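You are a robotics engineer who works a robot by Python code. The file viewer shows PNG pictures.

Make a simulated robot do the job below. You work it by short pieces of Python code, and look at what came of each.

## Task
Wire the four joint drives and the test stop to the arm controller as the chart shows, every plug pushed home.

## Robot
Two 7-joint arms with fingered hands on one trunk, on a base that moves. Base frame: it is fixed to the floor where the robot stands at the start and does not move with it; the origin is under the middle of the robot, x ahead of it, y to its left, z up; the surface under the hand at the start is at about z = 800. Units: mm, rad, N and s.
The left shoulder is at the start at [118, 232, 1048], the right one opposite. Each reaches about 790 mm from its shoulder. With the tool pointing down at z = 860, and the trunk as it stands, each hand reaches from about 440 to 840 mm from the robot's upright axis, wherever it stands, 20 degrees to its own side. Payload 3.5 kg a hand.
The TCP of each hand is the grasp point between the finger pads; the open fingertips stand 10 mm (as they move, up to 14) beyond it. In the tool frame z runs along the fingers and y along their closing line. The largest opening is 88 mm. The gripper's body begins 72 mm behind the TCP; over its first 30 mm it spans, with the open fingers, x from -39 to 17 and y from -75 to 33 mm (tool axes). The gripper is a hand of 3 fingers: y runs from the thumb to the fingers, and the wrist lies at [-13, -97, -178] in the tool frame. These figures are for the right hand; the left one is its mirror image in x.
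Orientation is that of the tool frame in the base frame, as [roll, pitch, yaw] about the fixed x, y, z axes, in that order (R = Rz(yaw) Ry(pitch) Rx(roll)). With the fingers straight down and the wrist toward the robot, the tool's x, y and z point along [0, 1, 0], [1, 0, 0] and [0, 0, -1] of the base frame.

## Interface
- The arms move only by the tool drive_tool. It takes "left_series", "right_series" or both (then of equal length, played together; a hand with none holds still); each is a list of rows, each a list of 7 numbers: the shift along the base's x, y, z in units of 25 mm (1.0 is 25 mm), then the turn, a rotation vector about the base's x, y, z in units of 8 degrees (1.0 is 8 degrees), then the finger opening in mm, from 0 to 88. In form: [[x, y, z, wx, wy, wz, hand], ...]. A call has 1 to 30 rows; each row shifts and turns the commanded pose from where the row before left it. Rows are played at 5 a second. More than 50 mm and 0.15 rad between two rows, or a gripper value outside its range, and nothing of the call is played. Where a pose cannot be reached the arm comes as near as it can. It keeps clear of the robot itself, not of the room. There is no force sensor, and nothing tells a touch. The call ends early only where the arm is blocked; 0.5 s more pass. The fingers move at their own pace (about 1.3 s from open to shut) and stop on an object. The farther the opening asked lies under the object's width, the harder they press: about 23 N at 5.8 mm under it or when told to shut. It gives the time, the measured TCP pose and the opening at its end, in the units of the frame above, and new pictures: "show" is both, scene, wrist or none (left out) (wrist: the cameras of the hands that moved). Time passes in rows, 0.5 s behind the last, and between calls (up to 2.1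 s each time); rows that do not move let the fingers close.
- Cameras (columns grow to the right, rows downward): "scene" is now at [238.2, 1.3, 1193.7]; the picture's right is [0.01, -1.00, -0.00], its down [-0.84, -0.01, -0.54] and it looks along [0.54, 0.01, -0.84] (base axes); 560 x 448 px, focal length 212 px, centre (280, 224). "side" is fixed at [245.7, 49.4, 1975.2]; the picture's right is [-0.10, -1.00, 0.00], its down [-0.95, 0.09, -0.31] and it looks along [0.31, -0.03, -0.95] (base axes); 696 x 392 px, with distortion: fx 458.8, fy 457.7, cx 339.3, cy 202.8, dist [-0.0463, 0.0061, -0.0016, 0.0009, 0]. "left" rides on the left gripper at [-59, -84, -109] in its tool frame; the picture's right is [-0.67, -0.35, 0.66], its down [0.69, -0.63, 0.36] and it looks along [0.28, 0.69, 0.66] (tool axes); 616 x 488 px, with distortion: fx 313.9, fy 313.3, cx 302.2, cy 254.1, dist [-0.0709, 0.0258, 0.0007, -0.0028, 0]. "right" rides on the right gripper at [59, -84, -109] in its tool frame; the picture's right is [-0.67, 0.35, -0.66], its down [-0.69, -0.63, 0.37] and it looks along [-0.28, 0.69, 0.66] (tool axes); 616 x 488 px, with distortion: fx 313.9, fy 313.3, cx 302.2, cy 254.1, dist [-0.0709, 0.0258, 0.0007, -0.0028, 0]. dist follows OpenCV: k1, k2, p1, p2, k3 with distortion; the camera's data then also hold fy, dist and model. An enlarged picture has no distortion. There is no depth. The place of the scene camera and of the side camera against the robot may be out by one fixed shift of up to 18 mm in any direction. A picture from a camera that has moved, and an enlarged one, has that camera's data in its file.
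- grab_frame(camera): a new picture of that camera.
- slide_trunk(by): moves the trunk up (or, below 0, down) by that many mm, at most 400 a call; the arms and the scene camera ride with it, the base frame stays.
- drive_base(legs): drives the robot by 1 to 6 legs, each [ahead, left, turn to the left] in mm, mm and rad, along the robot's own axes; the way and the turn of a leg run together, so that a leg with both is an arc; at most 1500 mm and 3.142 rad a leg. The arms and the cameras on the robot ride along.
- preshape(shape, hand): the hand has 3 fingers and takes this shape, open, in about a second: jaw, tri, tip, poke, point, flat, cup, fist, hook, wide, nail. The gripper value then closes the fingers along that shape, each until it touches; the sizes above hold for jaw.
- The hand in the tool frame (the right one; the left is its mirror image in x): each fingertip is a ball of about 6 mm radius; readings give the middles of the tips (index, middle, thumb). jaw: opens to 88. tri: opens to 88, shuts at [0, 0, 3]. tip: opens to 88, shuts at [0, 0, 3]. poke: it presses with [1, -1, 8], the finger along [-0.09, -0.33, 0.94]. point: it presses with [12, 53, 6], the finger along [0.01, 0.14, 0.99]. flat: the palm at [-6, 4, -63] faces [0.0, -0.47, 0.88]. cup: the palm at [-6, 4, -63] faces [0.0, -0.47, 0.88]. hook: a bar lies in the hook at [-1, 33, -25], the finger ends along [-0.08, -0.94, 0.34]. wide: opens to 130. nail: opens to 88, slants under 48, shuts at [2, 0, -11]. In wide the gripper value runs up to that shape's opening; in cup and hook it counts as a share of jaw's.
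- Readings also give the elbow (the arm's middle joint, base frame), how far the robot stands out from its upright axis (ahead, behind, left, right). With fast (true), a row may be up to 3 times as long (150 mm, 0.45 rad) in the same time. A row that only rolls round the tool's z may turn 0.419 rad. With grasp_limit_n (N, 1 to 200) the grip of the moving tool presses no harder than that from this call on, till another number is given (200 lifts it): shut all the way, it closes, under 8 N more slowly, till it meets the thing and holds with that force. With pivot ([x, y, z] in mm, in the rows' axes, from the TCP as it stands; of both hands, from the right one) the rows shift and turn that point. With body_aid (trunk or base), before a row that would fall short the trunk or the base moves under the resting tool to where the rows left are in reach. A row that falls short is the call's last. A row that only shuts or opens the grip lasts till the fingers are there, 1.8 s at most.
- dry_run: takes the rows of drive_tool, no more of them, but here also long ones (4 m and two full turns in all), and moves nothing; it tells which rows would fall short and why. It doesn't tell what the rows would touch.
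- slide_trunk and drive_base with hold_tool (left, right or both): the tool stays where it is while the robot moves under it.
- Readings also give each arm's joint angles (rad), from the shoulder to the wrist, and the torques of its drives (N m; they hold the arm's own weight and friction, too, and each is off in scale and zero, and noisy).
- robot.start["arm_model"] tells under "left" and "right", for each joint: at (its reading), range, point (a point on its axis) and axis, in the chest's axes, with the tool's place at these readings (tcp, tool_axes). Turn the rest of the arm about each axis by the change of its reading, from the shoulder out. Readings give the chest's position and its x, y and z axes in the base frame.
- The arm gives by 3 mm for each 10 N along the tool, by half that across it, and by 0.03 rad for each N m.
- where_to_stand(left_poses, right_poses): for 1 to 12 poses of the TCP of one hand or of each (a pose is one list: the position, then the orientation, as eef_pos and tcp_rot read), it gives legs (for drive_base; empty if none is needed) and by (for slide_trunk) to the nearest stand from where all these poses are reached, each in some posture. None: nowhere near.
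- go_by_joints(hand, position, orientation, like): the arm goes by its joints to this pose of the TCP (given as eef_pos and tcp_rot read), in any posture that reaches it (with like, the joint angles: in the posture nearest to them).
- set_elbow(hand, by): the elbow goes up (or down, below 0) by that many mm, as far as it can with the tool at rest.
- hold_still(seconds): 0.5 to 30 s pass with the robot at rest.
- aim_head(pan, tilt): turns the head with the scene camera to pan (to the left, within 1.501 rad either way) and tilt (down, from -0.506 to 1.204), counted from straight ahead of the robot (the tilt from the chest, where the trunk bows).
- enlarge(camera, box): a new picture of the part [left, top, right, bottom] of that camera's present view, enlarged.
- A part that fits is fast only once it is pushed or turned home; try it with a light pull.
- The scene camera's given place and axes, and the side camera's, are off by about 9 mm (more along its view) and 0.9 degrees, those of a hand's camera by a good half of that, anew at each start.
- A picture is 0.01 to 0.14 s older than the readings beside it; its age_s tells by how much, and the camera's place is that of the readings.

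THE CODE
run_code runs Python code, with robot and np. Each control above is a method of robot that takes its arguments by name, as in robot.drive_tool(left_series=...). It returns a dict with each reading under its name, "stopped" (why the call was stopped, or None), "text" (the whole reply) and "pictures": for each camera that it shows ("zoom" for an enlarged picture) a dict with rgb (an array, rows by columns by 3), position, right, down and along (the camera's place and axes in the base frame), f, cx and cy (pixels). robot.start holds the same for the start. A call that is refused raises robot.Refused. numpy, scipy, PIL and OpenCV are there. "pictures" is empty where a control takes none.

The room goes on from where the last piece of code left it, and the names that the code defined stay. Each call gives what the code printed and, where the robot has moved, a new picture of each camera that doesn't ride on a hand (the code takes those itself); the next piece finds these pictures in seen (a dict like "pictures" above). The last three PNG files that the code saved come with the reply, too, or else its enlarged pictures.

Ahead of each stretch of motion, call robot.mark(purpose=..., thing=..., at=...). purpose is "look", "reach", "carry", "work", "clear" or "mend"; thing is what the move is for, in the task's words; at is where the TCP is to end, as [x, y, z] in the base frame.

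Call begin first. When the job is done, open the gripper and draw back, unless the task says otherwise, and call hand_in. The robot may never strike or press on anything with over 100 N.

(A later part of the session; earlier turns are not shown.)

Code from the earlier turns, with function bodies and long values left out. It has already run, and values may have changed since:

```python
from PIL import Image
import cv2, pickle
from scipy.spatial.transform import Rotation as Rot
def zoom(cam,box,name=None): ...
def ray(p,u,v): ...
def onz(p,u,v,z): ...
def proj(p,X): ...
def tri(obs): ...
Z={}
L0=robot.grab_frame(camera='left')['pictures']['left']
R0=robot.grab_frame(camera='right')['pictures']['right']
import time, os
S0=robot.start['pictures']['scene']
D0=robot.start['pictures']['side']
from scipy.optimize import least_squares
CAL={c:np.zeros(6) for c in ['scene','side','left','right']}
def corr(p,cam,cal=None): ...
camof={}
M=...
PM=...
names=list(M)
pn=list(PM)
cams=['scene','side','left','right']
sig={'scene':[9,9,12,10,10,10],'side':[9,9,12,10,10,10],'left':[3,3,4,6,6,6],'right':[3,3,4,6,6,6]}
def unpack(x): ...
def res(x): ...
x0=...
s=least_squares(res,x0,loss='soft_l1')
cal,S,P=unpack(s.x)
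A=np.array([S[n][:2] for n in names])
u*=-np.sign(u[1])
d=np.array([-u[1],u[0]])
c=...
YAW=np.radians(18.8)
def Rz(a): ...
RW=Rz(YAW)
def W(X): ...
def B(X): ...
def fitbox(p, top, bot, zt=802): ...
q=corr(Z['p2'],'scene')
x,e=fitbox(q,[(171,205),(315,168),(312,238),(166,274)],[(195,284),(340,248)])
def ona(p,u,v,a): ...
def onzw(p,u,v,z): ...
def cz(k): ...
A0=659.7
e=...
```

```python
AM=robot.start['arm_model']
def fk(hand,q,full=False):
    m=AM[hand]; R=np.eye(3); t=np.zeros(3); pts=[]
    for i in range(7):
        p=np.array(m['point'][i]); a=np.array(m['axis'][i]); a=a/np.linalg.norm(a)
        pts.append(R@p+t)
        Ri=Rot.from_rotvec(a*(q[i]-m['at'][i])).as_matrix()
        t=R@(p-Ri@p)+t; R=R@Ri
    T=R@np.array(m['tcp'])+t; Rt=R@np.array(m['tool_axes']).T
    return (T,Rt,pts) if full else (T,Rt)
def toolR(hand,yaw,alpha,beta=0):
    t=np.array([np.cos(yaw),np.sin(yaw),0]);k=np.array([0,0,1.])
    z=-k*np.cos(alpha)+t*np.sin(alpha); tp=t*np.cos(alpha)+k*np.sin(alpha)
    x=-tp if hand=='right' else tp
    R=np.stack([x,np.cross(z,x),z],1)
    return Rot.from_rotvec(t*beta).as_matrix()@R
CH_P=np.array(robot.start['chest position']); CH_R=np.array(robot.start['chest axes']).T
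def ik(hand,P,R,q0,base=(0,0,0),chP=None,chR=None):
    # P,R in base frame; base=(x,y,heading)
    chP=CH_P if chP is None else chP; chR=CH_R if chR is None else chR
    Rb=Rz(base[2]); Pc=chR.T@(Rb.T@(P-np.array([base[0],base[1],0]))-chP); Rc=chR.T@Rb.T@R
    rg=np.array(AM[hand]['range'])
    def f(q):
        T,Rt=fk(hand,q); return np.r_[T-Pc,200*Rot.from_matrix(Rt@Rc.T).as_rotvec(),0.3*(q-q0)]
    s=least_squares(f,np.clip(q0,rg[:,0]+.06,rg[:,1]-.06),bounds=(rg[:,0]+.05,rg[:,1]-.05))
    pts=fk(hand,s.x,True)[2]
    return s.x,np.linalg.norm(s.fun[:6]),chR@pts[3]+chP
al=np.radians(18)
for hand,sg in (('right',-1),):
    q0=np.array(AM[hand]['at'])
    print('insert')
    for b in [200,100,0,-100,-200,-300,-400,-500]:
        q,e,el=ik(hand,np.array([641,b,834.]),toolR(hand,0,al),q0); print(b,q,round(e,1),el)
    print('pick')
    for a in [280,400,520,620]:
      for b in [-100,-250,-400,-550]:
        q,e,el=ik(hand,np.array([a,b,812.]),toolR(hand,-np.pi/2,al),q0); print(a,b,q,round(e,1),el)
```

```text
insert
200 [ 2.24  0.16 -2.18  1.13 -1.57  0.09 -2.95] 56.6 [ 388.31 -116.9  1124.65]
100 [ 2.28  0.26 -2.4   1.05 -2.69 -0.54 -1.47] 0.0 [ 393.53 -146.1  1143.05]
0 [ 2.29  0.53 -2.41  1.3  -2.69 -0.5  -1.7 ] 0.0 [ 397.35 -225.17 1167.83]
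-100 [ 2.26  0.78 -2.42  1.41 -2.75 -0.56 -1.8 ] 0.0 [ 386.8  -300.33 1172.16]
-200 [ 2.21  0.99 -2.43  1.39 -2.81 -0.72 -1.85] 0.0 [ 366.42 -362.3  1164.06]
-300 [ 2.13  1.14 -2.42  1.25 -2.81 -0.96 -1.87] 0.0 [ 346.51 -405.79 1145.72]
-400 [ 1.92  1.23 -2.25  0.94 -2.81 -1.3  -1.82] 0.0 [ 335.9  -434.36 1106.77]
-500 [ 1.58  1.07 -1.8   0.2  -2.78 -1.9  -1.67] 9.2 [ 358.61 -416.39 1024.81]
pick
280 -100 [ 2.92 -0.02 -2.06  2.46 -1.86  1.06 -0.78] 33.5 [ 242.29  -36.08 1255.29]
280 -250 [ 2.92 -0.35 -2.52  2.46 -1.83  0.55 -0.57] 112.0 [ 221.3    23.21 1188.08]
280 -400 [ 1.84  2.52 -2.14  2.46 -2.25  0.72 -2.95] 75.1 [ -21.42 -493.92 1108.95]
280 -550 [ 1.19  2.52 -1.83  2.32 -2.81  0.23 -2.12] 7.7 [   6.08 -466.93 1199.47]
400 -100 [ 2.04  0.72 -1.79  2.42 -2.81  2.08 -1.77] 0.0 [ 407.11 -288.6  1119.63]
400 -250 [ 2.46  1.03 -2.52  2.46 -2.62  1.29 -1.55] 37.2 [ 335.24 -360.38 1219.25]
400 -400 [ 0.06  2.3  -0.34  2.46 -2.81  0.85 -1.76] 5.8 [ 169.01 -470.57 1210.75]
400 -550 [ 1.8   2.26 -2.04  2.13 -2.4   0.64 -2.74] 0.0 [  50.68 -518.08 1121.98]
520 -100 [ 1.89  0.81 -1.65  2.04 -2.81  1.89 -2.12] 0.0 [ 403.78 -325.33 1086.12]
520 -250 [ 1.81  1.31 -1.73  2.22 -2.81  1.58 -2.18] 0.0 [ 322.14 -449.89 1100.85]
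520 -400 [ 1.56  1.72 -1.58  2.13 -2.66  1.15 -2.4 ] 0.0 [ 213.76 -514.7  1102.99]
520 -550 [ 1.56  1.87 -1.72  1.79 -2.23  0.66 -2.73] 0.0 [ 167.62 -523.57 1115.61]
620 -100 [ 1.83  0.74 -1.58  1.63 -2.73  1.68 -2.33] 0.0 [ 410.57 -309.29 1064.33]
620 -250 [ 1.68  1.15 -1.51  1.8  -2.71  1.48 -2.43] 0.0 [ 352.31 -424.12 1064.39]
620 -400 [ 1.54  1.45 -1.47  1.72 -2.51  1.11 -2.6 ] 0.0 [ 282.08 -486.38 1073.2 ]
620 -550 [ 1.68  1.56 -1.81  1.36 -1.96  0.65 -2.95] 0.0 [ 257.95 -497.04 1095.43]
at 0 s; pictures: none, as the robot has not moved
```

```python
from scipy.spatial.transform import Slerp
from scipy.ndimage import gaussian_filter1d
ST={'r':robot.start}
GRIP={'left':88.,'right':88.}
def upd(r):
    if 'left_eef_pos' in r: ST['r']=r
    return r
def pose(hand,r=None):
    r=r or ST['r']; return np.array(r[hand+'_eef_pos'],float),Rot.from_euler('xyz',r[hand+'_tcp_rot']).as_matrix()
def wpose(hand,r=None):
    P,R=pose(hand,r); return W(P),RW.T@R
def dense(start,wps,smooth=0.06):
    # start,wps in work frame: (P,R,g). returns dense samples and normalised length
    pts=[start]+list(wps); Ps=[];Qs=[];Gs=[]
    for (P0,R0,g0),(P1,R1,g1) in zip(pts[:-1],pts[1:]):
        rv=Rot.from_matrix(R1@R0.T).as_rotvec()
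        L=max(np.linalg.norm(np.array(P1)-P0)/45,np.linalg.norm(rv)/0.135,abs(g1-g0)/14,0.05)
        n=max(2,int(L*20))
        for t in np.arange(n)/n:
            Ps.append(np.array(P0)*(1-t)+np.array(P1)*t); Qs.append((Rot.from_rotvec(rv*t)*Rot.from_matrix(R0)).as_quat()); Gs.append(g0*(1-t)+g1*t)
    Ps.append(np.array(pts[-1][0],float));Qs.append(Rot.from_matrix(pts[-1][1]).as_quat());Gs.append(pts[-1][2])
    Ps=np.array(Ps);Qs=np.array(Qs);Gs=np.array(Gs,float)
    for i in range(1,len(Qs)):
        if Qs[i]@Qs[i-1]<0: Qs[i]*=-1
    if len(wps)>1 and smooth>0:
        k=min(int(smooth*200),len(Ps)-1)
        def sm(A):
            E=np.concatenate([2*A[0]-A[k:0:-1],A,2*A[-1]-A[-2:-k-2:-1]]); return gaussian_filter1d(E,k/3,axis=0,truncate=3)[k:-k]
        Ps=sm(Ps);Qs=sm(Qs);Qs/=np.linalg.norm(Qs,axis=1)[:,None]
    return Ps,Qs,Gs,(len(Ps)-1)/20
def prof(N):
    t=(np.arange(N)+.5)/N; ramp=min(0.5,2.0/N); v=np.minimum(1,np.minimum(t,1-t)/ramp+0.15); return np.r_[0,np.cumsum(v)/v.sum()]
def mkrows(D,N):
    Ps,Qs,Gs,L=D; s=prof(N)*(len(Ps)-1); ii=np.arange(len(Ps))
    P=np.stack([np.interp(s,ii,Ps[:,j]) for j in range(3)],1); Q=np.stack([np.interp(s,ii,Qs[:,j]) for j in range(4)],1); G=np.interp(s,ii,Gs)
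    Rr=Rot.from_quat(Q); rows=[]
    for i in range(N):
        rows.append([*(B(P[i+1]-P[i])/25),*(B((Rr[i+1]*Rr[i].inv()).as_rotvec())/np.radians(8)),float(np.clip(G[i+1],0,88))])
    return [[float(v) for v in r] for r in rows]
def plan(speed=1.0,nmin=1,**hw):
    D={h:dense((*wpose(h),GRIP[h]),w) for h,w in hw.items()}
    N=max(nmin,int(np.ceil(max(d[3] for d in D.values())/speed)))
    while True:
        rows={h:mkrows(d,N) for h,d in D.items()}
        A=np.concatenate([np.array(r) for r in rows.values()])
        if np.linalg.norm(A[:,:3],axis=1).max()<=1.95*speed and np.linalg.norm(A[:,3:6],axis=1).max()<=1.06*min(1,speed*1.5): return rows
        N+=1
def brief(r=None):
    r=r or ST['r']
    for h in ('left','right'):
        P,R=wpose(h,r); print(h,P,'g',r[h+'_gripper_width'],'q',np.array(r[h+'_joint angles']),'elb',W(r[h+'_elbow']))
    b=r['robot x, y, heading']; print('base',W([b[0],b[1],0])[:2],round(np.degrees(b[2]-YAW),2),'t',r['clock'],'stopped',r['stopped'])
def play(rows,**kw):
    N=len(next(iter(rows.values())))
    for i in range(0,N,30):
        r=upd(robot.drive_tool(**{h+'_series':v[i:i+30] for h,v in rows.items()},**kw))
        for h,v in rows.items(): GRIP[h]=v[min(i+30,N)-1][6]
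        if r['stopped']: print('STOPPED',r['stopped']); break
    return r
def dry(rows):
    r=robot.dry_run(**{h+'_series':v[:30] for h,v in rows.items()}); return r['text']
def go(speed=1.0,nmin=1,kw={},**hw):
    r=play(plan(speed,nmin,**hw),**kw)
    for h,w in hw.items():
        P,R=wpose(h); print(h,'err',P-w[-1][0],np.degrees(Rot.from_matrix(R@w[-1][1].T).as_rotvec()))
    return r
def mark(purpose,thing,atw): robot.mark(purpose=purpose,thing=thing,at=[float(v) for v in B(atw)])
def base_to(a,b,yaw=0,**kw):
    x,y,h=ST['r']['robot x, y, heading']; T=B([a,b,0]); dh=YAW+yaw-h
    d=Rz(h).T@(T-[x,y,0])
    # arc correction
    if abs(dh)>1e-3:
        V=np.array([[np.sin(dh),-(1-np.cos(dh))],[1-np.cos(dh),np.sin(dh)]])/dh; d[:2]=np.linalg.solve(V,d[:2])
    return upd(robot.drive_base(legs=[[float(d[0]),float(d[1]),float(dh)]],**kw))
for uv in [(413,305),(520,447),(425,303),(535,447)]: print(onzw(cz('S0'),*uv,0))
mark('reach','yellow cable',[520,260,1139])
r=base_to(-25,0); brief(); print(r['text'])
```

```text
[ 235.41 -810.28    0.  ]
[-348.55 -885.74    0.  ]
[ 225.11 -877.22    0.  ]
[-366.07 -942.21    0.  ]
left [ 467.59  269.49 1141.5 ] g 87.8 q [ 1.96  1.51 -0.79  1.9   2.38 -2.19  1.64] elb [ 235.79  476.96 1156.9 ]
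right [ 390.67 -139.86 1095.  ] g 87.7 q [ 2.3   1.36 -1.1   2.25 -2.12  2.08 -2.42] elb [ 262.71 -429.16 1205.7 ]
base [-24.44  -4.15] 0.51 t 1.9 stopped None
clock: 1.9
left_eef_pos: [355.8, 405.8, 1141.5]
left_tcp_rot: [-3.141, 0.001, 1.903]
left_gripper_width: 87.8
left_shape: jaw
left_fingertips: [[-5.2, 49.5, 2.5], [8.8, 50.1, 3.3], [0.4, -50.3, 0.4]]
left_joint angles: [1.96, 1.511, -0.794, 1.897, 2.379, -2.185, 1.642]
left_joint torques: [11.6, 1.3, 4.27, -1.61, -0.31, 0.07, 0.02]
left_elbow: [69.5, 527.5, 1156.9]
right_eef_pos: [414.9, -6.5, 1095.0]
right_tcp_rot: [-3.139, -0.001, 1.905]
right_gripper_width: 87.7
right_shape: jaw
right_fingertips: [[5.4, 48.9, 2.0], [-9.7, 50.3, 3.9], [-0.3, -50.6, 1.4]]
right_joint angles: [2.297, 1.36, -1.098, 2.251, -2.124, 2.082, -2.416]
right_joint torques: [7.61, -0.07, 3.48, -3.55, -0.36, -0.33, 0.05]
right_elbow: [387.0, -321.6, 1205.7]
trunk travel left (down, up): [-125.0, 330.0]
robot x, y, heading: [-21.8, -11.8, 0.337]
stands out: [558.0, 254.0, 545.0, 497.0]
chest position: [29.6, 11.9, 1038.4]
chest axes: [[0.9059, 0.3135, -0.2847], [-0.3271, 0.945, -0.0005], [0.2688, 0.0936, 0.9586]]
head pan, tilt: [0.009, 0.716]
at 2 s; pictures: scene, side
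```

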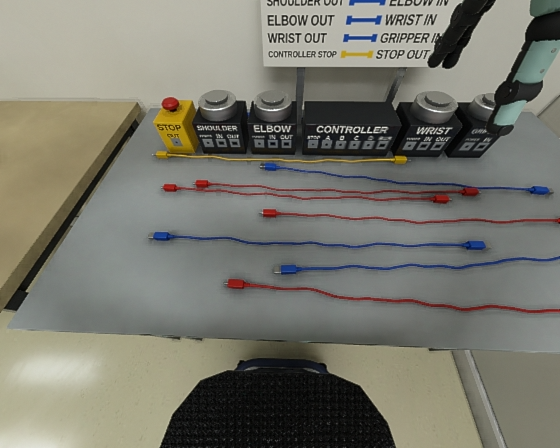

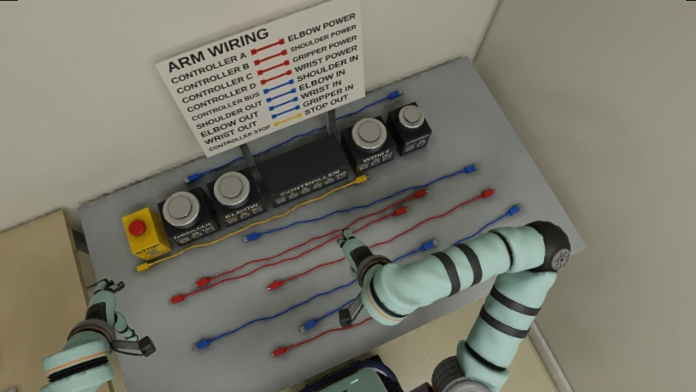

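```python
from scipy.ndimage import map_coordinates
SOCK={n:W(S[n]) for n in names}
for n in SOCK: SOCK[n][0]=659.7
PH=12.0
SIZE={'scene':(560,448),'side':(696,392),'left':(616,488),'right':(616,488)}
def wcam(p,cam,cal=None):
    q=corr(p,cam,cal)
    for k in ('position','right','down','along'): q[k]=W(q[k])
    return q
NOW={}
def frame(cam):
    key=(cam,ST['r']['clock'])
    if key not in NOW: NOW[key]=robot.grab_frame(camera=cam)['pictures'][cam]
    return NOW[key]
def zoom_at(cam,Xs,margin=4,maxz=6):
    p=wcam(frame(cam),cam); Xs=np.atleast_2d(Xs)
    if ((Xs-p['position'])@p['along']).min()<20: return None
    uv=proj(p,Xs); w,h=SIZE[cam]
    c=(uv.min(0)+uv.max(0))/2; ext=uv.max(0)-uv.min(0)+2*margin
    if not(0<c[0]<w and 0<c[1]<h): return None
    s=min(1,max(ext[0]/w,ext[1]/h,1/maxz)); bw,bh=s*w,s*h
    l=np.clip(c[0]-bw/2,0,w-bw); t=np.clip(c[1]-bh/2,0,h-bh)
    return zoom(cam,[int(l),int(t),int(min(w,np.ceil(l+bw))),int(min(h,np.ceil(t+bh)))])
PXO=0.5  # pixel centre offset between continuous and array coords
def samp(img,uv):
    return map_coordinates(img,[uv[...,1]-PXO,uv[...,0]-PXO],order=1,mode='constant',cval=np.nan)
def rectify(p,img,C,half=22,ppm=5):
    g=np.arange(-half*ppm,half*ppm+1)/ppm; bb,zz=np.meshgrid(-g,-g)
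    X=np.stack([np.zeros_like(bb),bb,zz],-1)+C
    return samp(img,proj(p,X.reshape(-1,3)).reshape(*bb.shape,2)),g
def plate_edges(p,name,coarse=8,srch=1.4):
    # p: corrected work-frame picture
    rgb=p['rgb'].astype(float); img=cv2.GaussianBlur(rgb.min(2),(0,0),0.8); C=SOCK[name].copy()
    if coarse>0:
        I,g=rectify(p,img,C,half=15+coarse,ppm=4); I=np.nan_to_num(I,nan=40)
        gt=np.arange(-60,61)/4; xx,yy=np.meshgrid(gt,gt); T=((abs(xx)<12)&(abs(yy)<12)).astype(np.float32)
        if name[1] in 'IOU' and name!='tO': T[(abs(xx)<6.3)&(abs(yy)<4.3)]=0
        else: T[xx**2+yy**2<9]=0
        m=cv2.matchTemplate(np.minimum(I,110).astype(np.float32),T,cv2.TM_CCOEFF_NORMED); j,i=np.unravel_index(m.argmax(),m.shape)
        if m.max()<0.55: return []
        C=C+[0,-(i/4-coarse),-(j/4-coarse)]
    out=[]; t=np.linspace(-10,10,41); o=np.arange(-srch-1,srch+1.001,0.05)
    for e,(nrm,tan) in enumerate(EDG):
        X=C+nrm*(PH+o[None,:,None])+tan*t[:,None,None]
        I=samp(img,proj(p,X.reshape(-1,3)).reshape(len(t),len(o),2))
        G=-gaussian_filter1d(np.nan_to_num(I),3,axis=1,order=1); pts=[]
        for i in range(len(t)):
            if np.isnan(I[i]).any(): continue
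            j=20+G[i,20:-20].argmax(); 
            ins=I[i,max(0,j-20):j-10].mean(); outs=I[i,j+10:j+20].mean()
            if ins-outs<22 or ins<55 or ins>175 or j<=20 or j>=len(o)-21: continue
            w=np.maximum(G[i,j-12:j+13]-0.25*G[i,j],0); pts.append((t[i],(w*o[j-12:j+13]).sum()/w.sum()))
        if len(pts)<10: continue
        pts=np.array(pts); best=None
        for k in range(60):
            a,b=pts[np.random.choice(len(pts),2,replace=False)]
            if abs(a[0]-b[0])<2: continue
            sl=(b[1]-a[1])/(b[0]-a[0])
            if abs(sl)>0.07: continue
            inl=abs(pts[:,1]-a[1]-sl*(pts[:,0]-a[0]))<0.15
            if best is None or inl.sum()>best.sum(): best=inl
        if best is None or best.sum()<10: continue
        q=pts[best]; co=np.polyfit(q[:,0],q[:,1],1); tm,ts=q[:,0].mean(),q[:,0].std()
        for tt in (tm-ts,tm+ts):
            out.append((name,e,proj(p,C+nrm*(PH+np.polyval(co,tt))+tan*tt)[0],best.sum()/41))
    return out
EDG=[(np.array([0,1.,0]),np.array([0,0,1.])),(np.array([0,-1.,0]),np.array([0,0,1.])),(np.array([0,0,1.]),np.array([0,1.,0])),(np.array([0,0,-1.]),np.array([0,1.,0]))]
def meta(p): return {k:v for k,v in p.items() if k!='rgb'}
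OBS=[] # dict(cam, clock, meta, edges)
def record(cam,z,nms,clock,coarse=8):
    p=wcam(z,cam); ed=[]
    for n in nms:
        uv=proj(p,SOCK[n])[0]; h,w=z['rgb'].shape[:2]
        if 0<uv[0]<w and 0<uv[1]<h: ed+=plate_edges(p,n,coarse)
    if ed: OBS.append(dict(cam=cam,clock=clock,meta=meta(z),edges=ed))
    return ed
GROUPS=[['tO'],['sP','sI','sO'],['eP','eI','eO'],['cS','cA','cB'],['cC','cD','cU'],['wP','wI','wO'],['gP','gI']]
def survey(cam,groups=GROUPS,coarse=8):
    for g in groups:
        Xs=np.array([SOCK[n]+[0,sb*17,sz*17] for n in g for sb in(-1,1) for sz in(-1,1)])
        z=zoom_at(cam,Xs)
        if z is None: continue
        ed=record(cam,z,g,ST['r']['clock'],coarse); print(cam,g,len(ed),end='; ')
    print()
for k in ['p3','p4','p5','p6','r1','r2','l1','l2','q2','q4','s1','s2']:
    print(k,len(record(camof[k],Z[k],names,0.0)),end='; ')
for cam in cams: survey(cam)
for c in cams: print(c,frame(c)['position'],robot.start['pictures'][c]['position'])
Image.fromarray(frame('left')['rgb']).save('a.png');Image.fromarray(frame('right')['rgb']).save('b.png')
```

```text
p3 48; p4 40; p5 16; p6 38; r1 48; r2 44; l1 48; l2 48; q2 8; q4 8; s1 34; s2 32; scene ['tO'] 8; scene ['sP', 'sI', 'sO'] 24; scene ['eP', 'eI', 'eO'] 24; scene ['cS', 'cA', 'cB'] 24; scene ['cC', 'cD', 'cU'] 24; scene ['wP', 'wI', 'wO'] 24; scene ['gP', 'gI'] 16; 
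side ['tO'] 4; side ['sP', 'sI', 'sO'] 24; side ['eP', 'eI', 'eO'] 24; side ['cS', 'cA', 'cB'] 24; side ['cC', 'cD', 'cU'] 22; side ['wP', 'wI', 'wO'] 14; side ['gP', 'gI'] 10; 
left ['tO'] 8; left ['sP', 'sI', 'sO'] 24; left ['eP', 'eI', 'eO'] 24; left ['cS', 'cA', 'cB'] 14; 
right ['sP', 'sI', 'sO'] 24; right ['eP', 'eI', 'eO'] 24; right ['cS', 'cA', 'cB'] 24; right ['cC', 'cD', 'cU'] 24; right ['wP', 'wI', 'wO'] 12; right ['gP', 'gI'] 0; 
scene [ 200.3   72.3 1193.8] [ 238.2    1.3 1193.7]
side [ 245.7   49.4 1975.2] [ 245.7   49.4 1975.2]
left [ 296.3  323.8 1248.7] [ 411.1  208.5 1250.9]
right [ 316.5   20.2 1203.1] [ 330.8  -85.4 1202.9]
at 2 s; pictures: a.png, b.png
```

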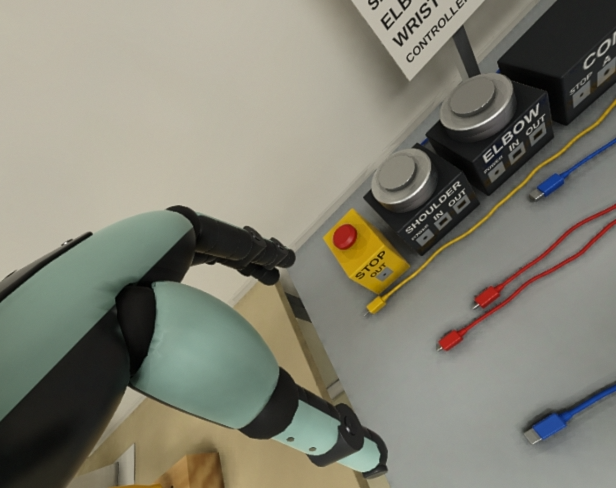

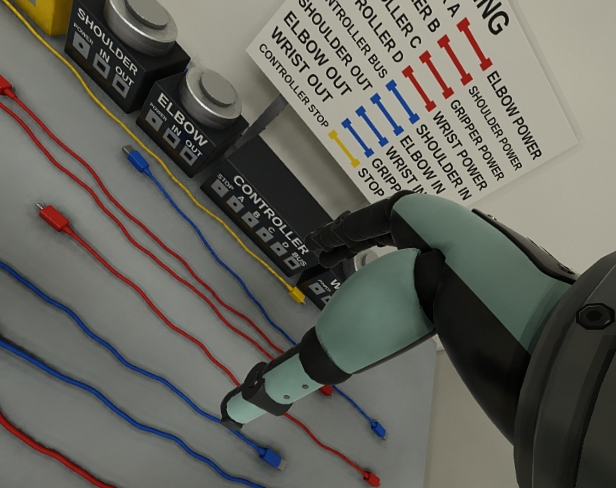

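```python
from scipy.sparse import lil_matrix
def applyd(p,d):
    q=dict(p); R=np.stack([p['right'],p['down'],p['along']],1)
    q['position']=p['position']+R@d[:3]; R2=R@Rot.from_rotvec(d[3:6]*1e-3).as_matrix()
    q['right'],q['down'],q['along']=R2[:,0],R2[:,1],R2[:,2]; return q
EN=np.array([e[0] for e in EDG]); ET=np.array([e[1] for e in EDG])
def edge_res(p,ed,SK,ph,Rr=np.eye(3)):
    C=np.array([SK[e[0]] for e in ed]); ei=np.array([e[1] for e in ed]); uv=np.array([e[2] for e in ed]); w=np.sqrt(np.array([e[3] for e in ed]))
    n=EN[ei]@Rr.T; t=ET[ei]@Rr.T
    A=proj(p,C+n*ph-t*10); Bq=proj(p,C+n*ph+t*10); d=Bq-A; d/=np.linalg.norm(d,axis=1)[:,None]
    return w*((uv-A)[:,0]*d[:,1]-(uv-A)[:,1]*d[:,0])
ROW=dict(a=659.7,yaw=0.,z=836.8,ph=12.,b={n:SOCK[n][1] for n in names})
NU={}
def ba(spx=0.25,verbose=True):
    global PH
    keys=sorted({(o['cam'],o['clock'] if o['cam']!='side' else 0) for o in OBS}); ki={k:i for i,k in enumerate(keys)}
    nb=24+4+18
    x0=np.r_[np.concatenate([CAL[c] for c in cams]),ROW['a'],ROW['yaw'],ROW['z'],ROW['ph'],[ROW['b'][n] for n in names],np.concatenate([NU.get(k,np.zeros(6)) for k in keys])]
    def f(x):
        cal={c:x[6*i:6*i+6] for i,c in enumerate(cams)}; a,yw,z,ph=x[24:28]; yw=yw*1e-3
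        SK={n:np.array([a-yw*x[28+i],x[28+i],z]) for i,n in enumerate(names)}; Rr=Rz(yw); r=[]
        for o in OBS:
            k=ki[(o['cam'],o['clock'] if o['cam']!='side' else 0)]
            p=applyd(wcam(o['meta'],o['cam'],cal),x[nb+6*k:nb+6*k+6])
            e=edge_res(p,o['edges'],SK,ph,Rr)/spx; r.append(np.sign(e)*np.sqrt(2*(np.sqrt(1+e*e)-1)))
        r.append(np.concatenate([cal[c]/sig[c] for c in cams])); r.append((x[nb:].reshape(-1,6)/[1,1,1,3,3,3]).ravel())
        return np.concatenate(r)
    n=len(f(x0)); Sp=lil_matrix((n,len(x0)),dtype=int); i=0
    for o in OBS:
        m=len(o['edges']); k=ki[(o['cam'],o['clock'] if o['cam']!='side' else 0)]; c=cams.index(o['cam'])
        Sp[i:i+m,6*c:6*c+6]=1; Sp[i:i+m,24:nb]=1; Sp[i:i+m,nb+6*k:nb+6*k+6]=1; i+=m
    ne=i
    for j in range(24): Sp[i+j,j]=1
    for j in range(len(x0)-nb): Sp[i+24+j,nb+j]=1
    from scipy.optimize._numdiff import approx_derivative,group_columns
    Sp=Sp.tocsr(); gr=group_columns(Sp)
    s=least_squares(f,x0,jac=lambda x:approx_derivative(f,x,method='2-point',abs_step=1e-4,sparsity=(Sp,gr)).toarray(),x_scale='jac',max_nfev=40)
    x=s.x; sd=np.sqrt(np.diag(np.linalg.inv(s.jac.T@s.jac)))
    for i,c in enumerate(cams): CAL[c]=x[6*i:6*i+6].copy()
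    ROW.update(a=x[24],yaw=x[25],z=x[26],ph=x[27],b={n:x[28+i] for i,n in enumerate(names)}); PH=x[27]
    for i,n in enumerate(names): SOCK[n]=np.array([x[24]-x[25]*1e-3*x[28+i],x[28+i],x[26]])
    for k in keys: NU[k]=x[nb+6*ki[k]:nb+6*ki[k]+6].copy()
    if verbose:
        print('rms',np.std(s.fun[:ne])*spx,'row',x[24:28],'sd',sd[24:29])
        for i,c in enumerate(cams): print(c,CAL[c],'sd',sd[6*i:6*i+6])
        print(x[28:46]); print(np.diff([ROW['b'][n] for n in sum(GROUPS,[])]))
        print('nuis rms',np.sqrt((x[nb:].reshape(-1,6)**2).mean(0)))
    return s
t=time.time(); s=ba(); print(time.time()-t); print(NU)
```

```text
rms 0.1478863675986822 row [653.49  -4.   832.14  12.04] sd [3.9  3.44 4.16 0.09 2.26]
scene [  2.76  10.31   8.48 -19.23 -17.74 -13.31] sd [1.79 1.97 2.62 2.34 2.72 3.47]
side [ 9.62  7.09 17.53  5.78  0.03 -5.24] sd [2.3  3.29 4.95 3.27 3.23 4.15]
left [ 1.3  -1.75  8.31 -1.18 10.28  5.97] sd [2.29 1.95 2.9  2.87 2.39 2.87]
right [  1.12  -5.04  -7.21 -16.84  -7.97 -16.96] sd [1.96 1.8  2.59 2.9  2.34 2.87]
[ -60.96  -94.8  -128.85 -162.78 -196.72 -230.61 -296.45 -330.55 -364.52 -433.47 -467.45  283.12  202.43  168.44  134.53   72.81   38.81    4.88]
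[-80.69 -33.99 -33.91 -61.72 -34.   -33.93 -65.84 -33.85 -34.05 -33.93 -33.94 -33.89 -65.84 -34.1  -33.97 -68.95 -33.98]
nuis rms [0.87 0.61 0.58 1.51 2.22 1.64]
7.311770677566528
{('left', 0.0): array([1.63, 0.39, 0.82, 0.74, 1.62, 1.19]), ('left', 1.9): array([-1.5 , -0.59, -0.3 , -1.04,  0.94,  0.3 ]), ('right', 0.0): array([ 0.47,  0.16, -0.61, -3.16,  1.91, -3.37]), ('right', 1.9): array([-0.34, -0.71,  0.15, -1.03, -3.91, -0.87]), ('scene', 0.0): array([ 0.21, -0.82,  0.8 ,  0.02,  1.51, -2.04]), ('scene', 1.9): array([-0.17,  0.95, -0.74, -1.75, -3.12,  0.84]), ('side', 0): array([ 0.12,  0.09,  0.12,  0.5 , -0.05, -0.47])}
at 2 s; pictures: none, as the robot has not moved
```

```python
DIM={c:np.array([14.,7.,6.7,1.5]) for c in 'RBY'}
def chroma(rgb,col):
    r,g,b=[rgb[...,i].astype(float) for i in range(3)]
    c={'R':r-np.maximum(g,b),'B':b-np.maximum(r,g*0.9),'Y':np.minimum(r,g*1.2)-b}[col]
    return c
BOXE=[(ax,s1,s2) for ax in range(3) for s1 in(-1,1) for s2 in(-1,1)]
def sil_edges(p,t,R,dim):
    h=dim[:3]-dim[3]; c=R.T@(p['position']-t); out=[]
    for ax,s1,s2 in BOXE:
        i,j=[k for k in range(3) if k!=ax]; E=np.zeros(3);E[i]=s1*h[i];E[j]=s2*h[j]; d=np.eye(3)[ax]
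        m=np.cross(c-E,d); m/=np.linalg.norm(m)
        if m[i]*s1+m[j]*s2<0: m=-m
        if m[i]*s1>-0.01 and m[j]*s2>-0.01: out.append(((ax,s1,s2),E,d,m,h[ax]))
    return out
def plug_edges(p,t,R,col,srch=2.0,occ=None,dim=None):
    dim=DIM[col] if dim is None else dim
    key='ch'+col
    if key not in p: p[key]=cv2.GaussianBlur(chroma(p['rgb'],col),(0,0),0.8)
    img=p[key]; out=[]; o=np.arange(-srch-1,srch+1.001,0.05)
    for eid,E,d,m,hl in sil_edges(p,t,R,dim):
        ts=np.arange(-hl+0.5,hl-0.49,0.5)
        X=(E+m*(dim[3]+o[None,:,None])+d*ts[:,None,None])@R.T+t
        uv=proj(p,X.reshape(-1,3)).reshape(len(ts),len(o),2); I=samp(img,uv)
        if np.linalg.norm(uv[0,0]-uv[-1,0])<6: continue
        G=-gaussian_filter1d(np.nan_to_num(I),3,axis=1,order=1); pts=[]
        for i in range(len(ts)):
            if np.isnan(I[i]).any(): continue
            # outermost coloured->plain step
            hi=np.percentile(I[i],90)
            if hi<25: continue
            low=I[i]<max(14,0.25*hi); cand=np.where(~low[:-1]&low[1:])[0]; cand=cand[(cand>20)&(cand<len(o)-16)]
            if len(cand)==0: continue
            j=cand[np.argmin(abs(o[cand]))]; j=j-10+G[i,j-10:j+4].argmax()
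            if j<12 or I[i,j+8:j+14].mean()>max(16,0.3*hi): continue
            w=np.maximum(G[i,j-8:j+9]-0.3*G[i,j],0); oo=(w*o[j-8:j+9]).sum()/w.sum()
            if occ is not None and occ(p,(E+m*(dim[3]+oo)+d*ts[i])@R.T+t): continue
            pts.append((ts[i],oo))
        if len(pts)<6: continue
        pts=np.array(pts); best=None; bs=-1
        for k in range(80):
            a,b=pts[np.random.choice(len(pts),2,replace=False)]
            if abs(a[0]-b[0])<1.5: continue
            sl=(b[1]-a[1])/(b[0]-a[0])
            if abs(sl)>0.06+0.08*srch: continue
            e=pts[:,1]-a[1]-sl*(pts[:,0]-a[0]); inl=abs(e)<0.1
            sc=inl.sum()-1.0*(e>0.3).sum()
            if sc>bs: best=inl;bs=sc
        if best is None or best.sum()<6: continue
        q=pts[best]; co=np.polyfit(q[:,0],q[:,1],1); tm,tsd=q[:,0].mean(),q[:,0].std()
        for tt in(tm-tsd,tm+tsd):
            X=(E+m*(dim[3]+np.polyval(co,tt))+d*tt)@R.T+t; dd=X-p['position']
            out.append((eid,p['position'].copy(),dd/np.linalg.norm(dd),min(1,best.sum()/25)**.5,np.linalg.norm(dd)/p['f']))
    return out
def plug_res(ed,t,R,dim):
    h=dim[:3]-dim[3]; r=[]
    for (ax,s1,s2),o,dd,w,mmpx in ed:
        i,j=[k for k in range(3) if k!=ax]; E=np.zeros(3);E[i]=s1*h[i];E[j]=s2*h[j]
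        m=np.cross(R.T@dd,np.eye(3)[ax]); m/=np.linalg.norm(m)
        if m[i]*s1+m[j]*s2<0: m=-m
        r.append(((R.T@(o-t)-E)@m-dim[3])*w/np.hypot(0.08,0.4*mmpx))
    return np.array(r)
def rob(e): return np.sign(e)*np.sqrt(2*np.log1p(e*e/2))
def blob_center(p,t,col,rad=22):
    uv=proj(p,t)[0]; ppm=p['f']/((t-p['position'])@p['along']); m=(chroma(p['rgb'],col)>25).astype(np.uint8)
    k=int(8*ppm)|1; m=cv2.morphologyEx(m,cv2.MORPH_OPEN,cv2.getStructuringElement(cv2.MORPH_ELLIPSE,(k,k)))
    n,lab,st,ce=cv2.connectedComponentsWithStats(m)
    if n<2: return None
    dd=np.linalg.norm(ce[1:]+.5-uv,axis=1)/ppm; dd[st[1:,4]>1100*ppm**2]=1e9; i=dd.argmin()
    return ce[1+i]+.5 if dd[i]<rad else None
def fit_plug(views,t,R,col,st=(5,5,5),sr=(0.2,0.2,0.2),srchs=(3,2,1,0.7),occ=None,fitdim=False):
    t0=np.array(t,float);R0=R.copy(); dim=DIM[col].copy(); x=np.r_[np.zeros(6),dim]
    for sr_ in srchs:
        t=t0+x[:3];R=R0@Rot.from_rotvec(x[3:6]).as_matrix(); eds=[plug_edges(p,t,R,col,sr_,occ,x[6:] if fitdim else dim) for p in views]; ed=sum(eds,[])
        sc=max(1,sr_*4-2)
        f=lambda y: np.r_[rob(plug_res(ed,t0+y[:3],R0@Rot.from_rotvec(y[3:6]).as_matrix(),y[6:] if fitdim else dim)/sc),y[:3]/st,y[3:6]/sr,(y[6:]-dim)/[1,1,1,0.3]]
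        s=least_squares(f,x); x=s.x
    sd=np.sqrt(np.diag(np.linalg.inv(s.jac.T@s.jac)))
    return dict(t=t0+x[:3],R=R0@Rot.from_rotvec(x[3:6]).as_matrix(),dim=x[6:],sd=sd,n=[len(e)//2 for e in eds],rms=float(np.std(s.fun[:len(ed)])) if ed else 9,eds=eds)
PIN={'R':(2.75,10),'Y':(1.75,14),'B':(6,10,3.8)}
def overlay(p,t,R,col,eds=None,socks=()):
    im=np.ascontiguousarray(p['rgb']).copy(); dim=DIM[col]
    def ln(A,c):
        uv=proj(p,A)-.5; cv2.polylines(im,[np.round(uv*16).astype(np.int32)],False,c,1,cv2.LINE_AA,4)
    for eid,E,d,m,hl in sil_edges(p,t,R,dim): ln(np.array([E+m*dim[3]-d*hl,E+m*dim[3]+d*hl])@R.T+t,(0,255,0))
    pn_=PIN[col]
    if col=='B':
        ring=np.array([[0,a*pn_[0],b*pn_[2]] for a,b in[(1,1),(1,-1),(-1,-1),(-1,1),(1,1)]])
    else:
        an=np.linspace(0,2*np.pi,25); ring=np.stack([0*an,np.cos(an),np.sin(an)],1)*pn_[0]
    ln((ring+[dim[0]+pn_[1],0,0])@R.T+t,(255,0,255))
    for e in eds or []:
        uv=proj(p,e[1]+e[2]*200)[0]; cv2.circle(im,(int(uv[0]),int(uv[1])),2,(255,255,255),-1)
    for n in socks: ln(SOCK[n]+np.array([[0,a*PH,b*PH] for a,b in[(1,1),(1,-1),(-1,-1),(-1,1),(1,1)]]),(0,255,255))
    return im
def view(cam,Xs,maxz=6,nu=True):
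    z=zoom_at(cam,Xs,maxz=maxz)
    if z is None: return None
    p=wcam(z,cam); k=(cam,ST['r']['clock'] if cam!='side' else 0)
    if nu and k in NU: p=applyd(p,NU[k])
    p['cam']=cam; p['raw']=z; return p
def cube(t,h): return np.array([t+np.array([a,b,c])*h for a in(-1,1) for b in(-1,1) for c in(-1,1)])
def tile(ims,name,h=300,cols=3):
    ims=[cv2.resize(i,(int(i.shape[1]*h/i.shape[0]),h),interpolation=cv2.INTER_AREA) for i in ims]
    rows=[np.concatenate(ims[i:i+cols],1) for i in range(0,len(ims),cols)]; w=max(r.shape[1] for r in rows)
    Image.fromarray(np.concatenate([np.pad(r,((0,0),(0,w-r.shape[1]),(0,0))) for r in rows],0)).save(name)
ZP=804.
def locate(col,ab,yaw,camlist,**kw):
    t=np.array([*ab,ZP]); vs=[v for v in (view(c,cube(t,[24,24,10])) for c in camlist) if v is not None]
    cs=[(v,blob_center(v,t,col)) for v in vs]; cs=[(v,c) for v,c in cs if c is not None]
    if cs: t=np.mean([onz(v,*c,ZP) for v,c in cs],0)
    vs=[v for v,c in cs]
    F=fit_plug(vs,t,Rz(yaw),col,sr=(0.01,0.01,0.3),**kw); F['views']=vs; F['yaw']=np.arctan2(F['R'][1,0],F['R'][0,0]); return F
ims=[]
for nm,ab,yw,cl in [('B',(603,42),90,['scene','left','right','side']),('R',(462,37),90,['scene','right','side']),('R',(544,201),90,['scene','left','side']),('B',(400,251),90,['scene','left','side']),('Y',(634,-282),-90,['scene','side','right'])]:
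    F=locate(nm,ab,np.radians(yw),cl,fitdim=True); print(nm,F['t'],np.degrees(F['yaw']),F['dim'],F['sd'][6:],F['n'],F['rms'])
    ims+=[overlay(v,F['t'],F['R'],nm,e) for v,e in zip(F['views'],F['eds'])][:3]
tile(ims[:9],'a.png')
```

```text
B [601.73  42.97 804.04] 84.47001108066776 [13.76  6.81  6.74  1.54] [0.07 0.12 0.15 0.27] [6, 5, 6, 5] 0.33703420004735923
R [460.94  36.72 806.8 ] 89.74607053625856 [13.71  6.84  6.63  1.49] [0.08 0.11 0.21 0.25] [6, 5, 3] 0.4505491833349704
R [541.75 200.86 805.18] 89.15159748197146 [13.79  6.83  6.75  1.75] [0.07 0.1  0.19 0.25] [6, 6, 5] 0.4326005532354659
B [399.45 249.23 807.34] 89.65931732242024 [13.52  6.89  6.6   1.42] [0.13 0.06 0.22 0.23] [6, 5, 5] 0.7568000202993308
Y [ 633.54 -281.69  803.39] -90.43611168993355 [13.83  6.78  6.74  1.49] [0.1  0.12 0.14 0.28] [6, 5, 6] 0.37367562743878263
at 2 s; pictures: a.png
```

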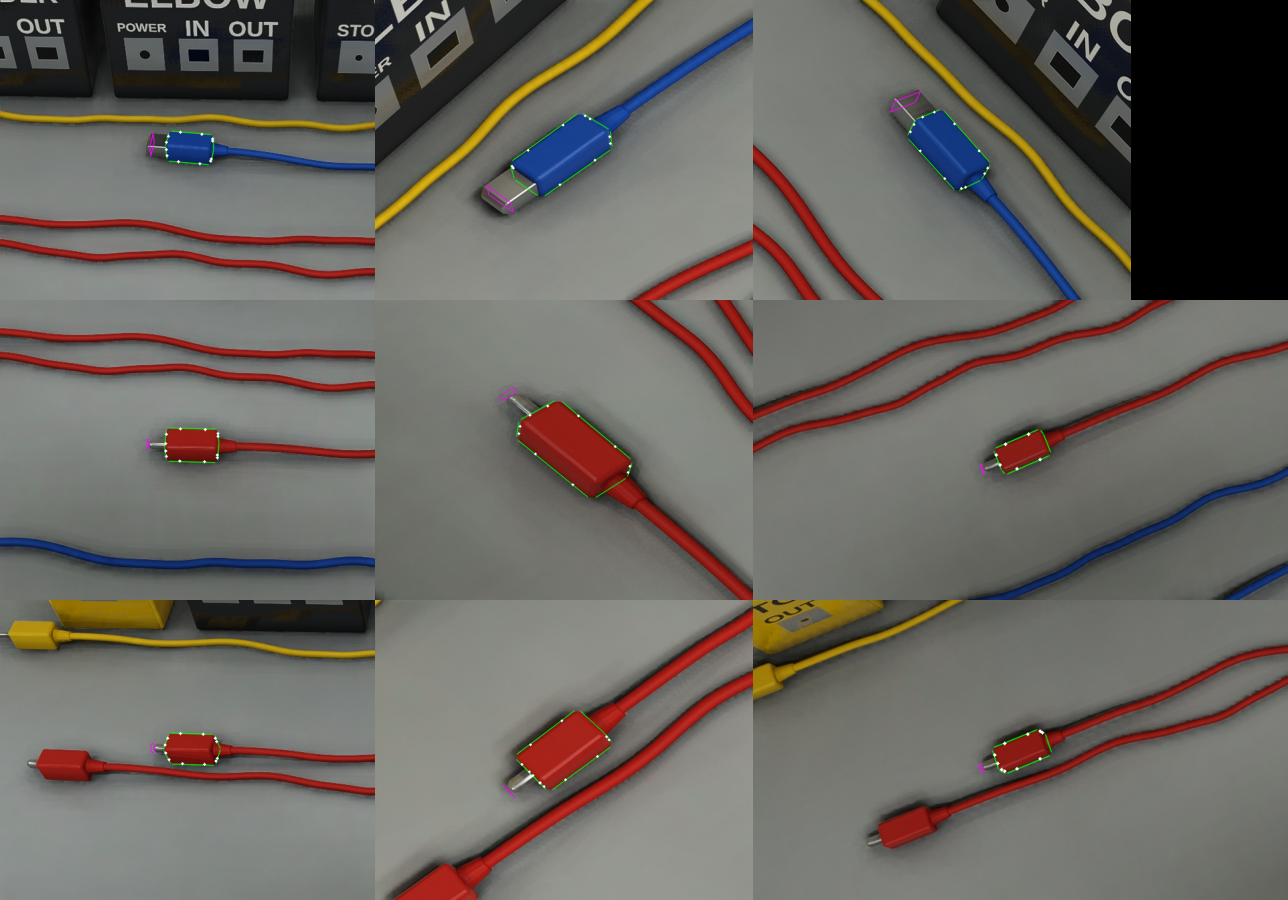

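```python
DIM={c:np.array([13.8,6.85,6.8,1.5]) for c in 'RBY'}
guess={'Y_l':(640,333),'Y_r':(634,-282),'B1_l':(602,43),'B1_r':(541,-565),'R1_l':(542,201),'R1_r':(532,-410),'R2_l':(528,275),'R2_r':(508,-338),'R3_l':(461,37),'R3_r':(448,-575),
'B2_l':(400,249),'B2_r':(396,-361),'B3_l':(338,-3),'B3_r':(388,-616),'R4_l':(309,88),'R4_r':(275,-524),'B4_l':(825,134),'B4_r':(833,-482)}
PL={};POBS=[]
def single_uv(v,F,col):
    G=fit_plug([v],F['t'],F['R'],col,sr=(0.01,0.01,0.02),srchs=(1.5,0.8))
    return proj(v,G['t'])[0],G['n'][0]
for n,ab in guess.items():
    try: F=locate(n[0],ab,np.radians(90 if n[-1]=='l' else -90),cams)
    except Exception as ex: print(n,'fail',ex); continue
    PL[n]=F; print(n,F['t'],round(np.degrees(F['yaw']),1),[v['cam'] for v in F['views']],F['n'],round(F['rms'],2))
    for v in F['views']:
        uv,k=single_uv(v,F,n[0])
        if k>=5: POBS.append(dict(cam=v['cam'],clock=ST['r']['clock'],meta=meta(v['raw']),name=n,uv=uv))
print(len(POBS))
```

```text
Y_l [640.64 329.05 803.19] 89.1 ['scene', 'side', 'left'] [6, 5, 6] 0.3
Y_r [ 633.57 -281.72  803.36] -90.4 ['scene', 'side', 'right'] [6, 5, 6] 0.42
B1_l [601.8   42.97 803.95] 84.5 ['scene', 'side', 'left', 'right'] [6, 5, 5, 6] 0.31
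B1_r [ 539.25 -564.16  805.65] -95.7 ['scene', 'side', 'right'] [6, 5, 6] 0.38
R1_l [541.87 200.84 805.01] 89.0 ['scene', 'side', 'left'] [6, 5, 6] 0.46
R1_r [ 530.82 -409.31  805.68] -90.9 ['scene', 'side', 'right'] [6, 5, 4] 0.44
R2_l [527.33 272.62 805.5 ] 87.8 ['scene', 'side', 'left'] [6, 5, 5] 0.48
R2_r [ 508.11 -337.04  806.  ] -91.0 ['scene', 'side'] [6, 5] 0.41
R3_l [460.98  36.68 806.61] 89.7 ['scene', 'side', 'right'] [6, 3, 5] 0.45
R3_r [ 457.76 -572.93  807.25] -89.9 ['side', 'right'] [5, 6] 0.62
B2_l [399.36 249.04 807.61] 89.4 ['scene', 'side', 'left'] [6, 5, 5] 0.79
B2_r [ 396.21 -360.55  808.39] -90.1 ['scene', 'side', 'right'] [6, 5, 5] 0.36
B3_l [337.4   -4.92 808.16] 94.9 ['scene', 'side'] [5, 3] 0.37
B3_r [ 387.97 -614.3   804.33] -85.1 ['side'] [5] 0.17
R4_l [308.21  86.28 809.06] 86.9 ['scene', 'side'] [5, 3] 0.63
R4_r [ 275. -524.  804.] -90.0 [] [] 9
B4_l [823.36 131.29 802.23] 91.3 ['side'] [5] 0.29
B4_r [ 832.93 -479.36  803.26] -88.7 ['side'] [5] 0.17
38
at 2 s; pictures: 118_zoom.png, 119_zoom.png, 120_zoom.png
```

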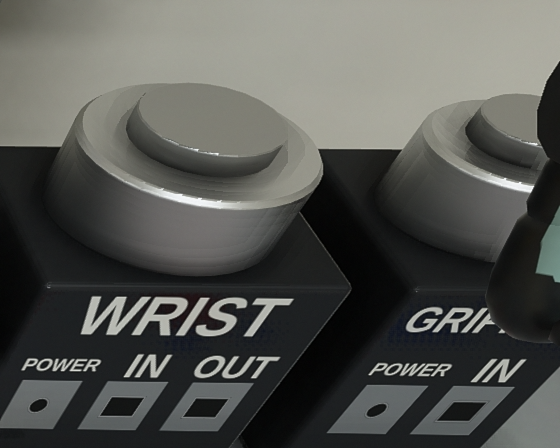

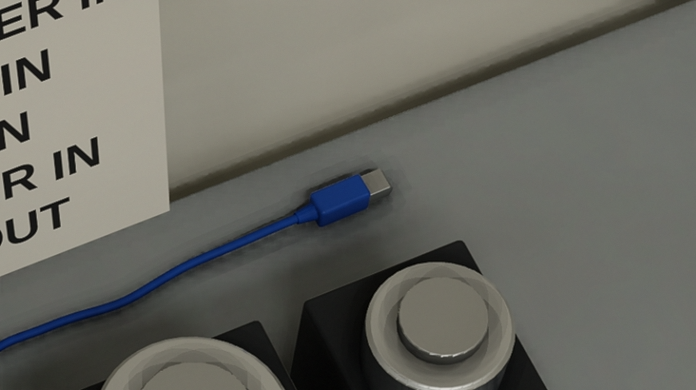

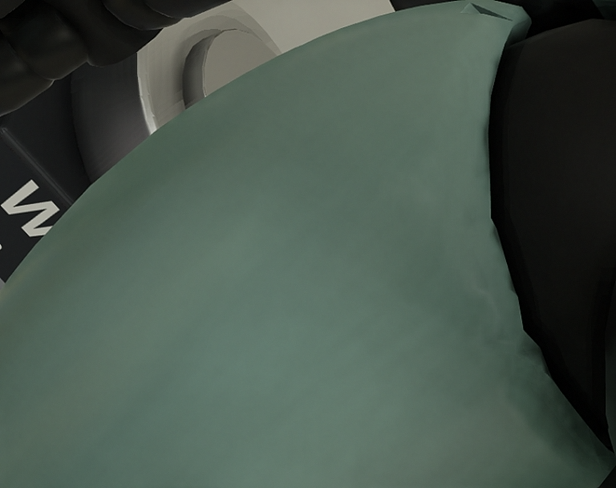

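```python
from scipy.optimize._numdiff import approx_derivative,group_columns
PXY={n:PL[n]['t'][:2].copy() for n in PL}
def ba(spx=0.25,verbose=True,nfev=25):
    global PH,ZP
    kf=lambda o:(o['cam'],o['clock'] if o['cam']!='side' else 0)
    keys=sorted({kf(o) for o in OBS+POBS}); ki={k:i for i,k in enumerate(keys)}
    pns=sorted({o['name'] for o in POBS}); pi={n:i for i,n in enumerate(pns)}
    npl=24+4+18+1; nb=npl+2*len(pns)
    x0=np.r_[np.concatenate([CAL[c] for c in cams]),ROW['a'],ROW['yaw'],ROW['z'],ROW['ph'],[ROW['b'][n] for n in names],ZP,np.concatenate([PXY[n] for n in pns]),np.concatenate([NU.get(k,np.zeros(6)) for k in keys])]
    def f(x):
        cal={c:x[6*i:6*i+6] for i,c in enumerate(cams)}; a,yw,z,ph=x[24:28]; yw=yw*1e-3
        SK={n:np.array([a-yw*x[28+i],x[28+i],z]) for i,n in enumerate(names)}; Rr=Rz(yw); r=[]; cache={}
        def cam_(o):
            k=kf(o)
            if k not in cache: cache[k]=applyd(wcam(o['meta'],o['cam'],cal),x[nb+6*ki[k]:nb+6*ki[k]+6])
            p=dict(cache[k]); p.update(f=o['meta']['f'],cx=o['meta']['cx'],cy=o['meta']['cy']); return p
        for o in OBS:
            e=edge_res(cam_(o),o['edges'],SK,ph,Rr)/spx; r.append(np.sign(e)*np.sqrt(2*(np.sqrt(1+e*e)-1)))
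        for o in POBS:
            j=npl+2*pi[o['name']]; p=cam_(o); X=np.r_[x[j:j+2],x[46]]; ppm=p['f']/np.linalg.norm(X-p['position'])
            e=(proj(p,X)[0]-o['uv'])/np.hypot(0.4,0.1*ppm); r.append(np.sign(e)*np.sqrt(2*(np.sqrt(1+e*e)-1)))
        r.append(np.concatenate([cal[c]/sig[c] for c in cams])); r.append((x[nb:].reshape(-1,6)/[1,1,1,2.5,2.5,2.5]).ravel())
        return np.concatenate(r)
    n=len(f(x0)); Sp=lil_matrix((n,len(x0)),dtype=int); i=0
    for o in OBS:
        m=len(o['edges']); k=ki[kf(o)]; c=cams.index(o['cam'])
        Sp[i:i+m,6*c:6*c+6]=1; Sp[i:i+m,24:28]=1; Sp[i:i+m,nb+6*k:nb+6*k+6]=1
        for jj,e in enumerate(o['edges']): Sp[i+jj,28+names.index(e[0])]=1
        i+=m
    ne=i
    for o in POBS:
        k=ki[kf(o)]; c=cams.index(o['cam']); j=npl+2*pi[o['name']]
        Sp[i:i+2,6*c:6*c+6]=1; Sp[i:i+2,46]=1; Sp[i:i+2,j:j+2]=1; Sp[i:i+2,nb+6*k:nb+6*k+6]=1; i+=2
    for j in range(24): Sp[i+j,j]=1
    for j in range(len(x0)-nb): Sp[i+24+j,nb+j]=1
    Sp=Sp.tocsr(); gr=group_columns(Sp)
    s=least_squares(f,x0,jac=lambda x:approx_derivative(f,x,method='2-point',abs_step=1e-4,sparsity=(Sp,gr)).toarray(),x_scale='jac',max_nfev=nfev,ftol=1e-6)
    x=s.x; sd=np.sqrt(np.diag(np.linalg.inv(s.jac.T@s.jac)))
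    for j,c in enumerate(cams): CAL[c]=x[6*j:6*j+6].copy()
    ROW.update(a=x[24],yaw=x[25],z=x[26],ph=x[27],b={n:x[28+j] for j,n in enumerate(names)}); PH=x[27]; ZP=x[46]
    for j,n in enumerate(names): SOCK[n]=np.array([x[24]-x[25]*1e-3*x[28+j],x[28+j],x[26]])
    for n in pns: PXY[n]=x[npl+2*pi[n]:npl+2*pi[n]+2].copy()
    for k in keys: NU[k]=x[nb+6*ki[k]:nb+6*ki[k]+6].copy()
    if verbose:
        print('rms',round(np.std(s.fun[:ne])*spx,3),round(np.std(s.fun[ne:i]),2),'row',x[24:28],'cS',round(x[28],2),'ZP',round(ZP,2),'sd',sd[24:29],sd[46].round(2))
        for j,c in enumerate(cams): print(c,CAL[c],'sd',sd[6*j:6*j+6])
        print('nuis rms',np.sqrt((x[nb:].reshape(-1,6)**2).mean(0)))
    return s
s=ba(); print(PXY)
def blank(): Image.fromarray(np.zeros((8,8,3),np.uint8)).save('z.png')
blank()
al=np.radians(18)
rows=plan(left=[(np.array([600,335,900.]),toolR('left',np.pi/2,0),30),(np.array([640,335,815.]),toolR('left',np.pi/2,0),30),(np.array([600,330,812.]),toolR('left',np.pi/2,al),30),(np.array([450,330,1050.]),toolR('left',np.pi/4,al),14)])
print(len(rows['left']),dry(rows))
rows=plan(right=[(np.array([600,-180,815.]),toolR('right',-np.pi/2,al),30),(np.array([580,-100,900.]),toolR('right',0,al),14),(np.array([630,-60,835.]),toolR('right',0,al),14)])
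print(len(rows['right']),dry(rows))
```

```text
rms 0.155 0.87 row [653.39  -4.66 833.47  12.01] cS -60.46 ZP 805.92 sd [3.89 3.4  4.15 0.09 2.24] 4.31
scene [  2.15  11.9    9.07 -15.06 -18.07 -12.86] sd [1.78 1.93 2.62 1.94 2.48 3.28]
side [ 7.29  4.26 18.12  3.73  1.3  -5.26] sd [2.19 3.14 4.94 2.77 2.79 3.89]
left [ 0.6  -1.84  8.34 -0.63 10.95  6.52] sd [2.29 1.94 2.9  2.7  2.15 2.7 ]
right [  0.37  -5.14  -7.59 -16.22  -6.9  -16.4 ] sd [1.95 1.79 2.58 2.73 2.1  2.7 ]
nuis rms [0.93 1.01 0.42 1.37 1.71 1.31]
{'Y_l': array([640.07, 328.34]), 'Y_r': array([ 632.42, -280.14]), 'B1_l': array([601.57,  43.34]), 'B1_r': array([ 539.5, -563.3]), 'R1_l': array([542.24, 200.96]), 'R1_r': array([ 531.18, -408.55]), 'R2_l': array([527.94, 272.79]), 'R2_r': array([ 508.55, -336.43]), 'R3_l': array([461.93,  37.46]), 'R3_r': array([ 458.34, -573.35]), 'B2_l': array([400.15, 249.38]), 'B2_r': array([ 397.25, -361.31]), 'B3_l': array([338.6 ,  -4.35]), 'B3_r': array([ 388.03, -612.95]), 'R4_l': array([309.59,  87.33]), 'R4_r': array([ 275., -524.]), 'B4_l': array([821.56, 130.93]), 'B4_r': array([ 831.33, -477.57])}
18 every row is in reach
left fingertips at the last pose, as now bent (base frame): [[361.0, 431.0, 1048.0], [367.0, 443.0, 1051.0], [274.0, 479.0, 1050.0]]
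22 right hand would fall short: row 16, 17, 18, 19, 20 (row 16: joint 7 at its end (1 is at the shoulder); short by 5.0 mm and 0.07 rad; another posture of the arm reaches the last pose; with body_aid the robot looks for a place from which the rows are in reach)
right fingertips at the last pose, as now bent (base frame): [[596.0, 190.0, 833.0], [608.0, 196.0, 836.0], [632.0, 98.0, 835.0]]
at 2 s; pictures: scene, side, z.png
```

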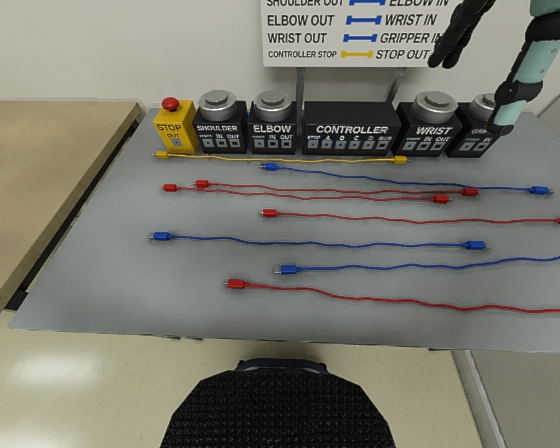

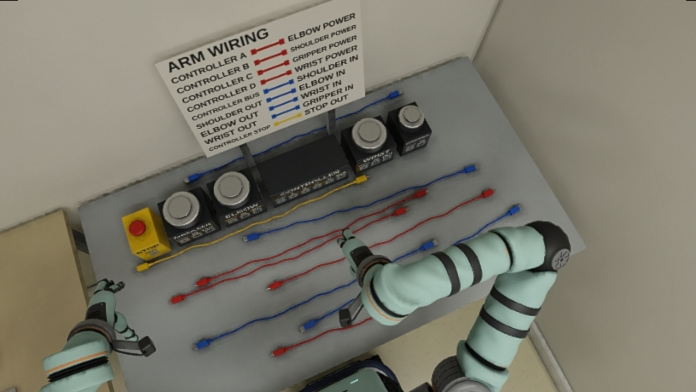

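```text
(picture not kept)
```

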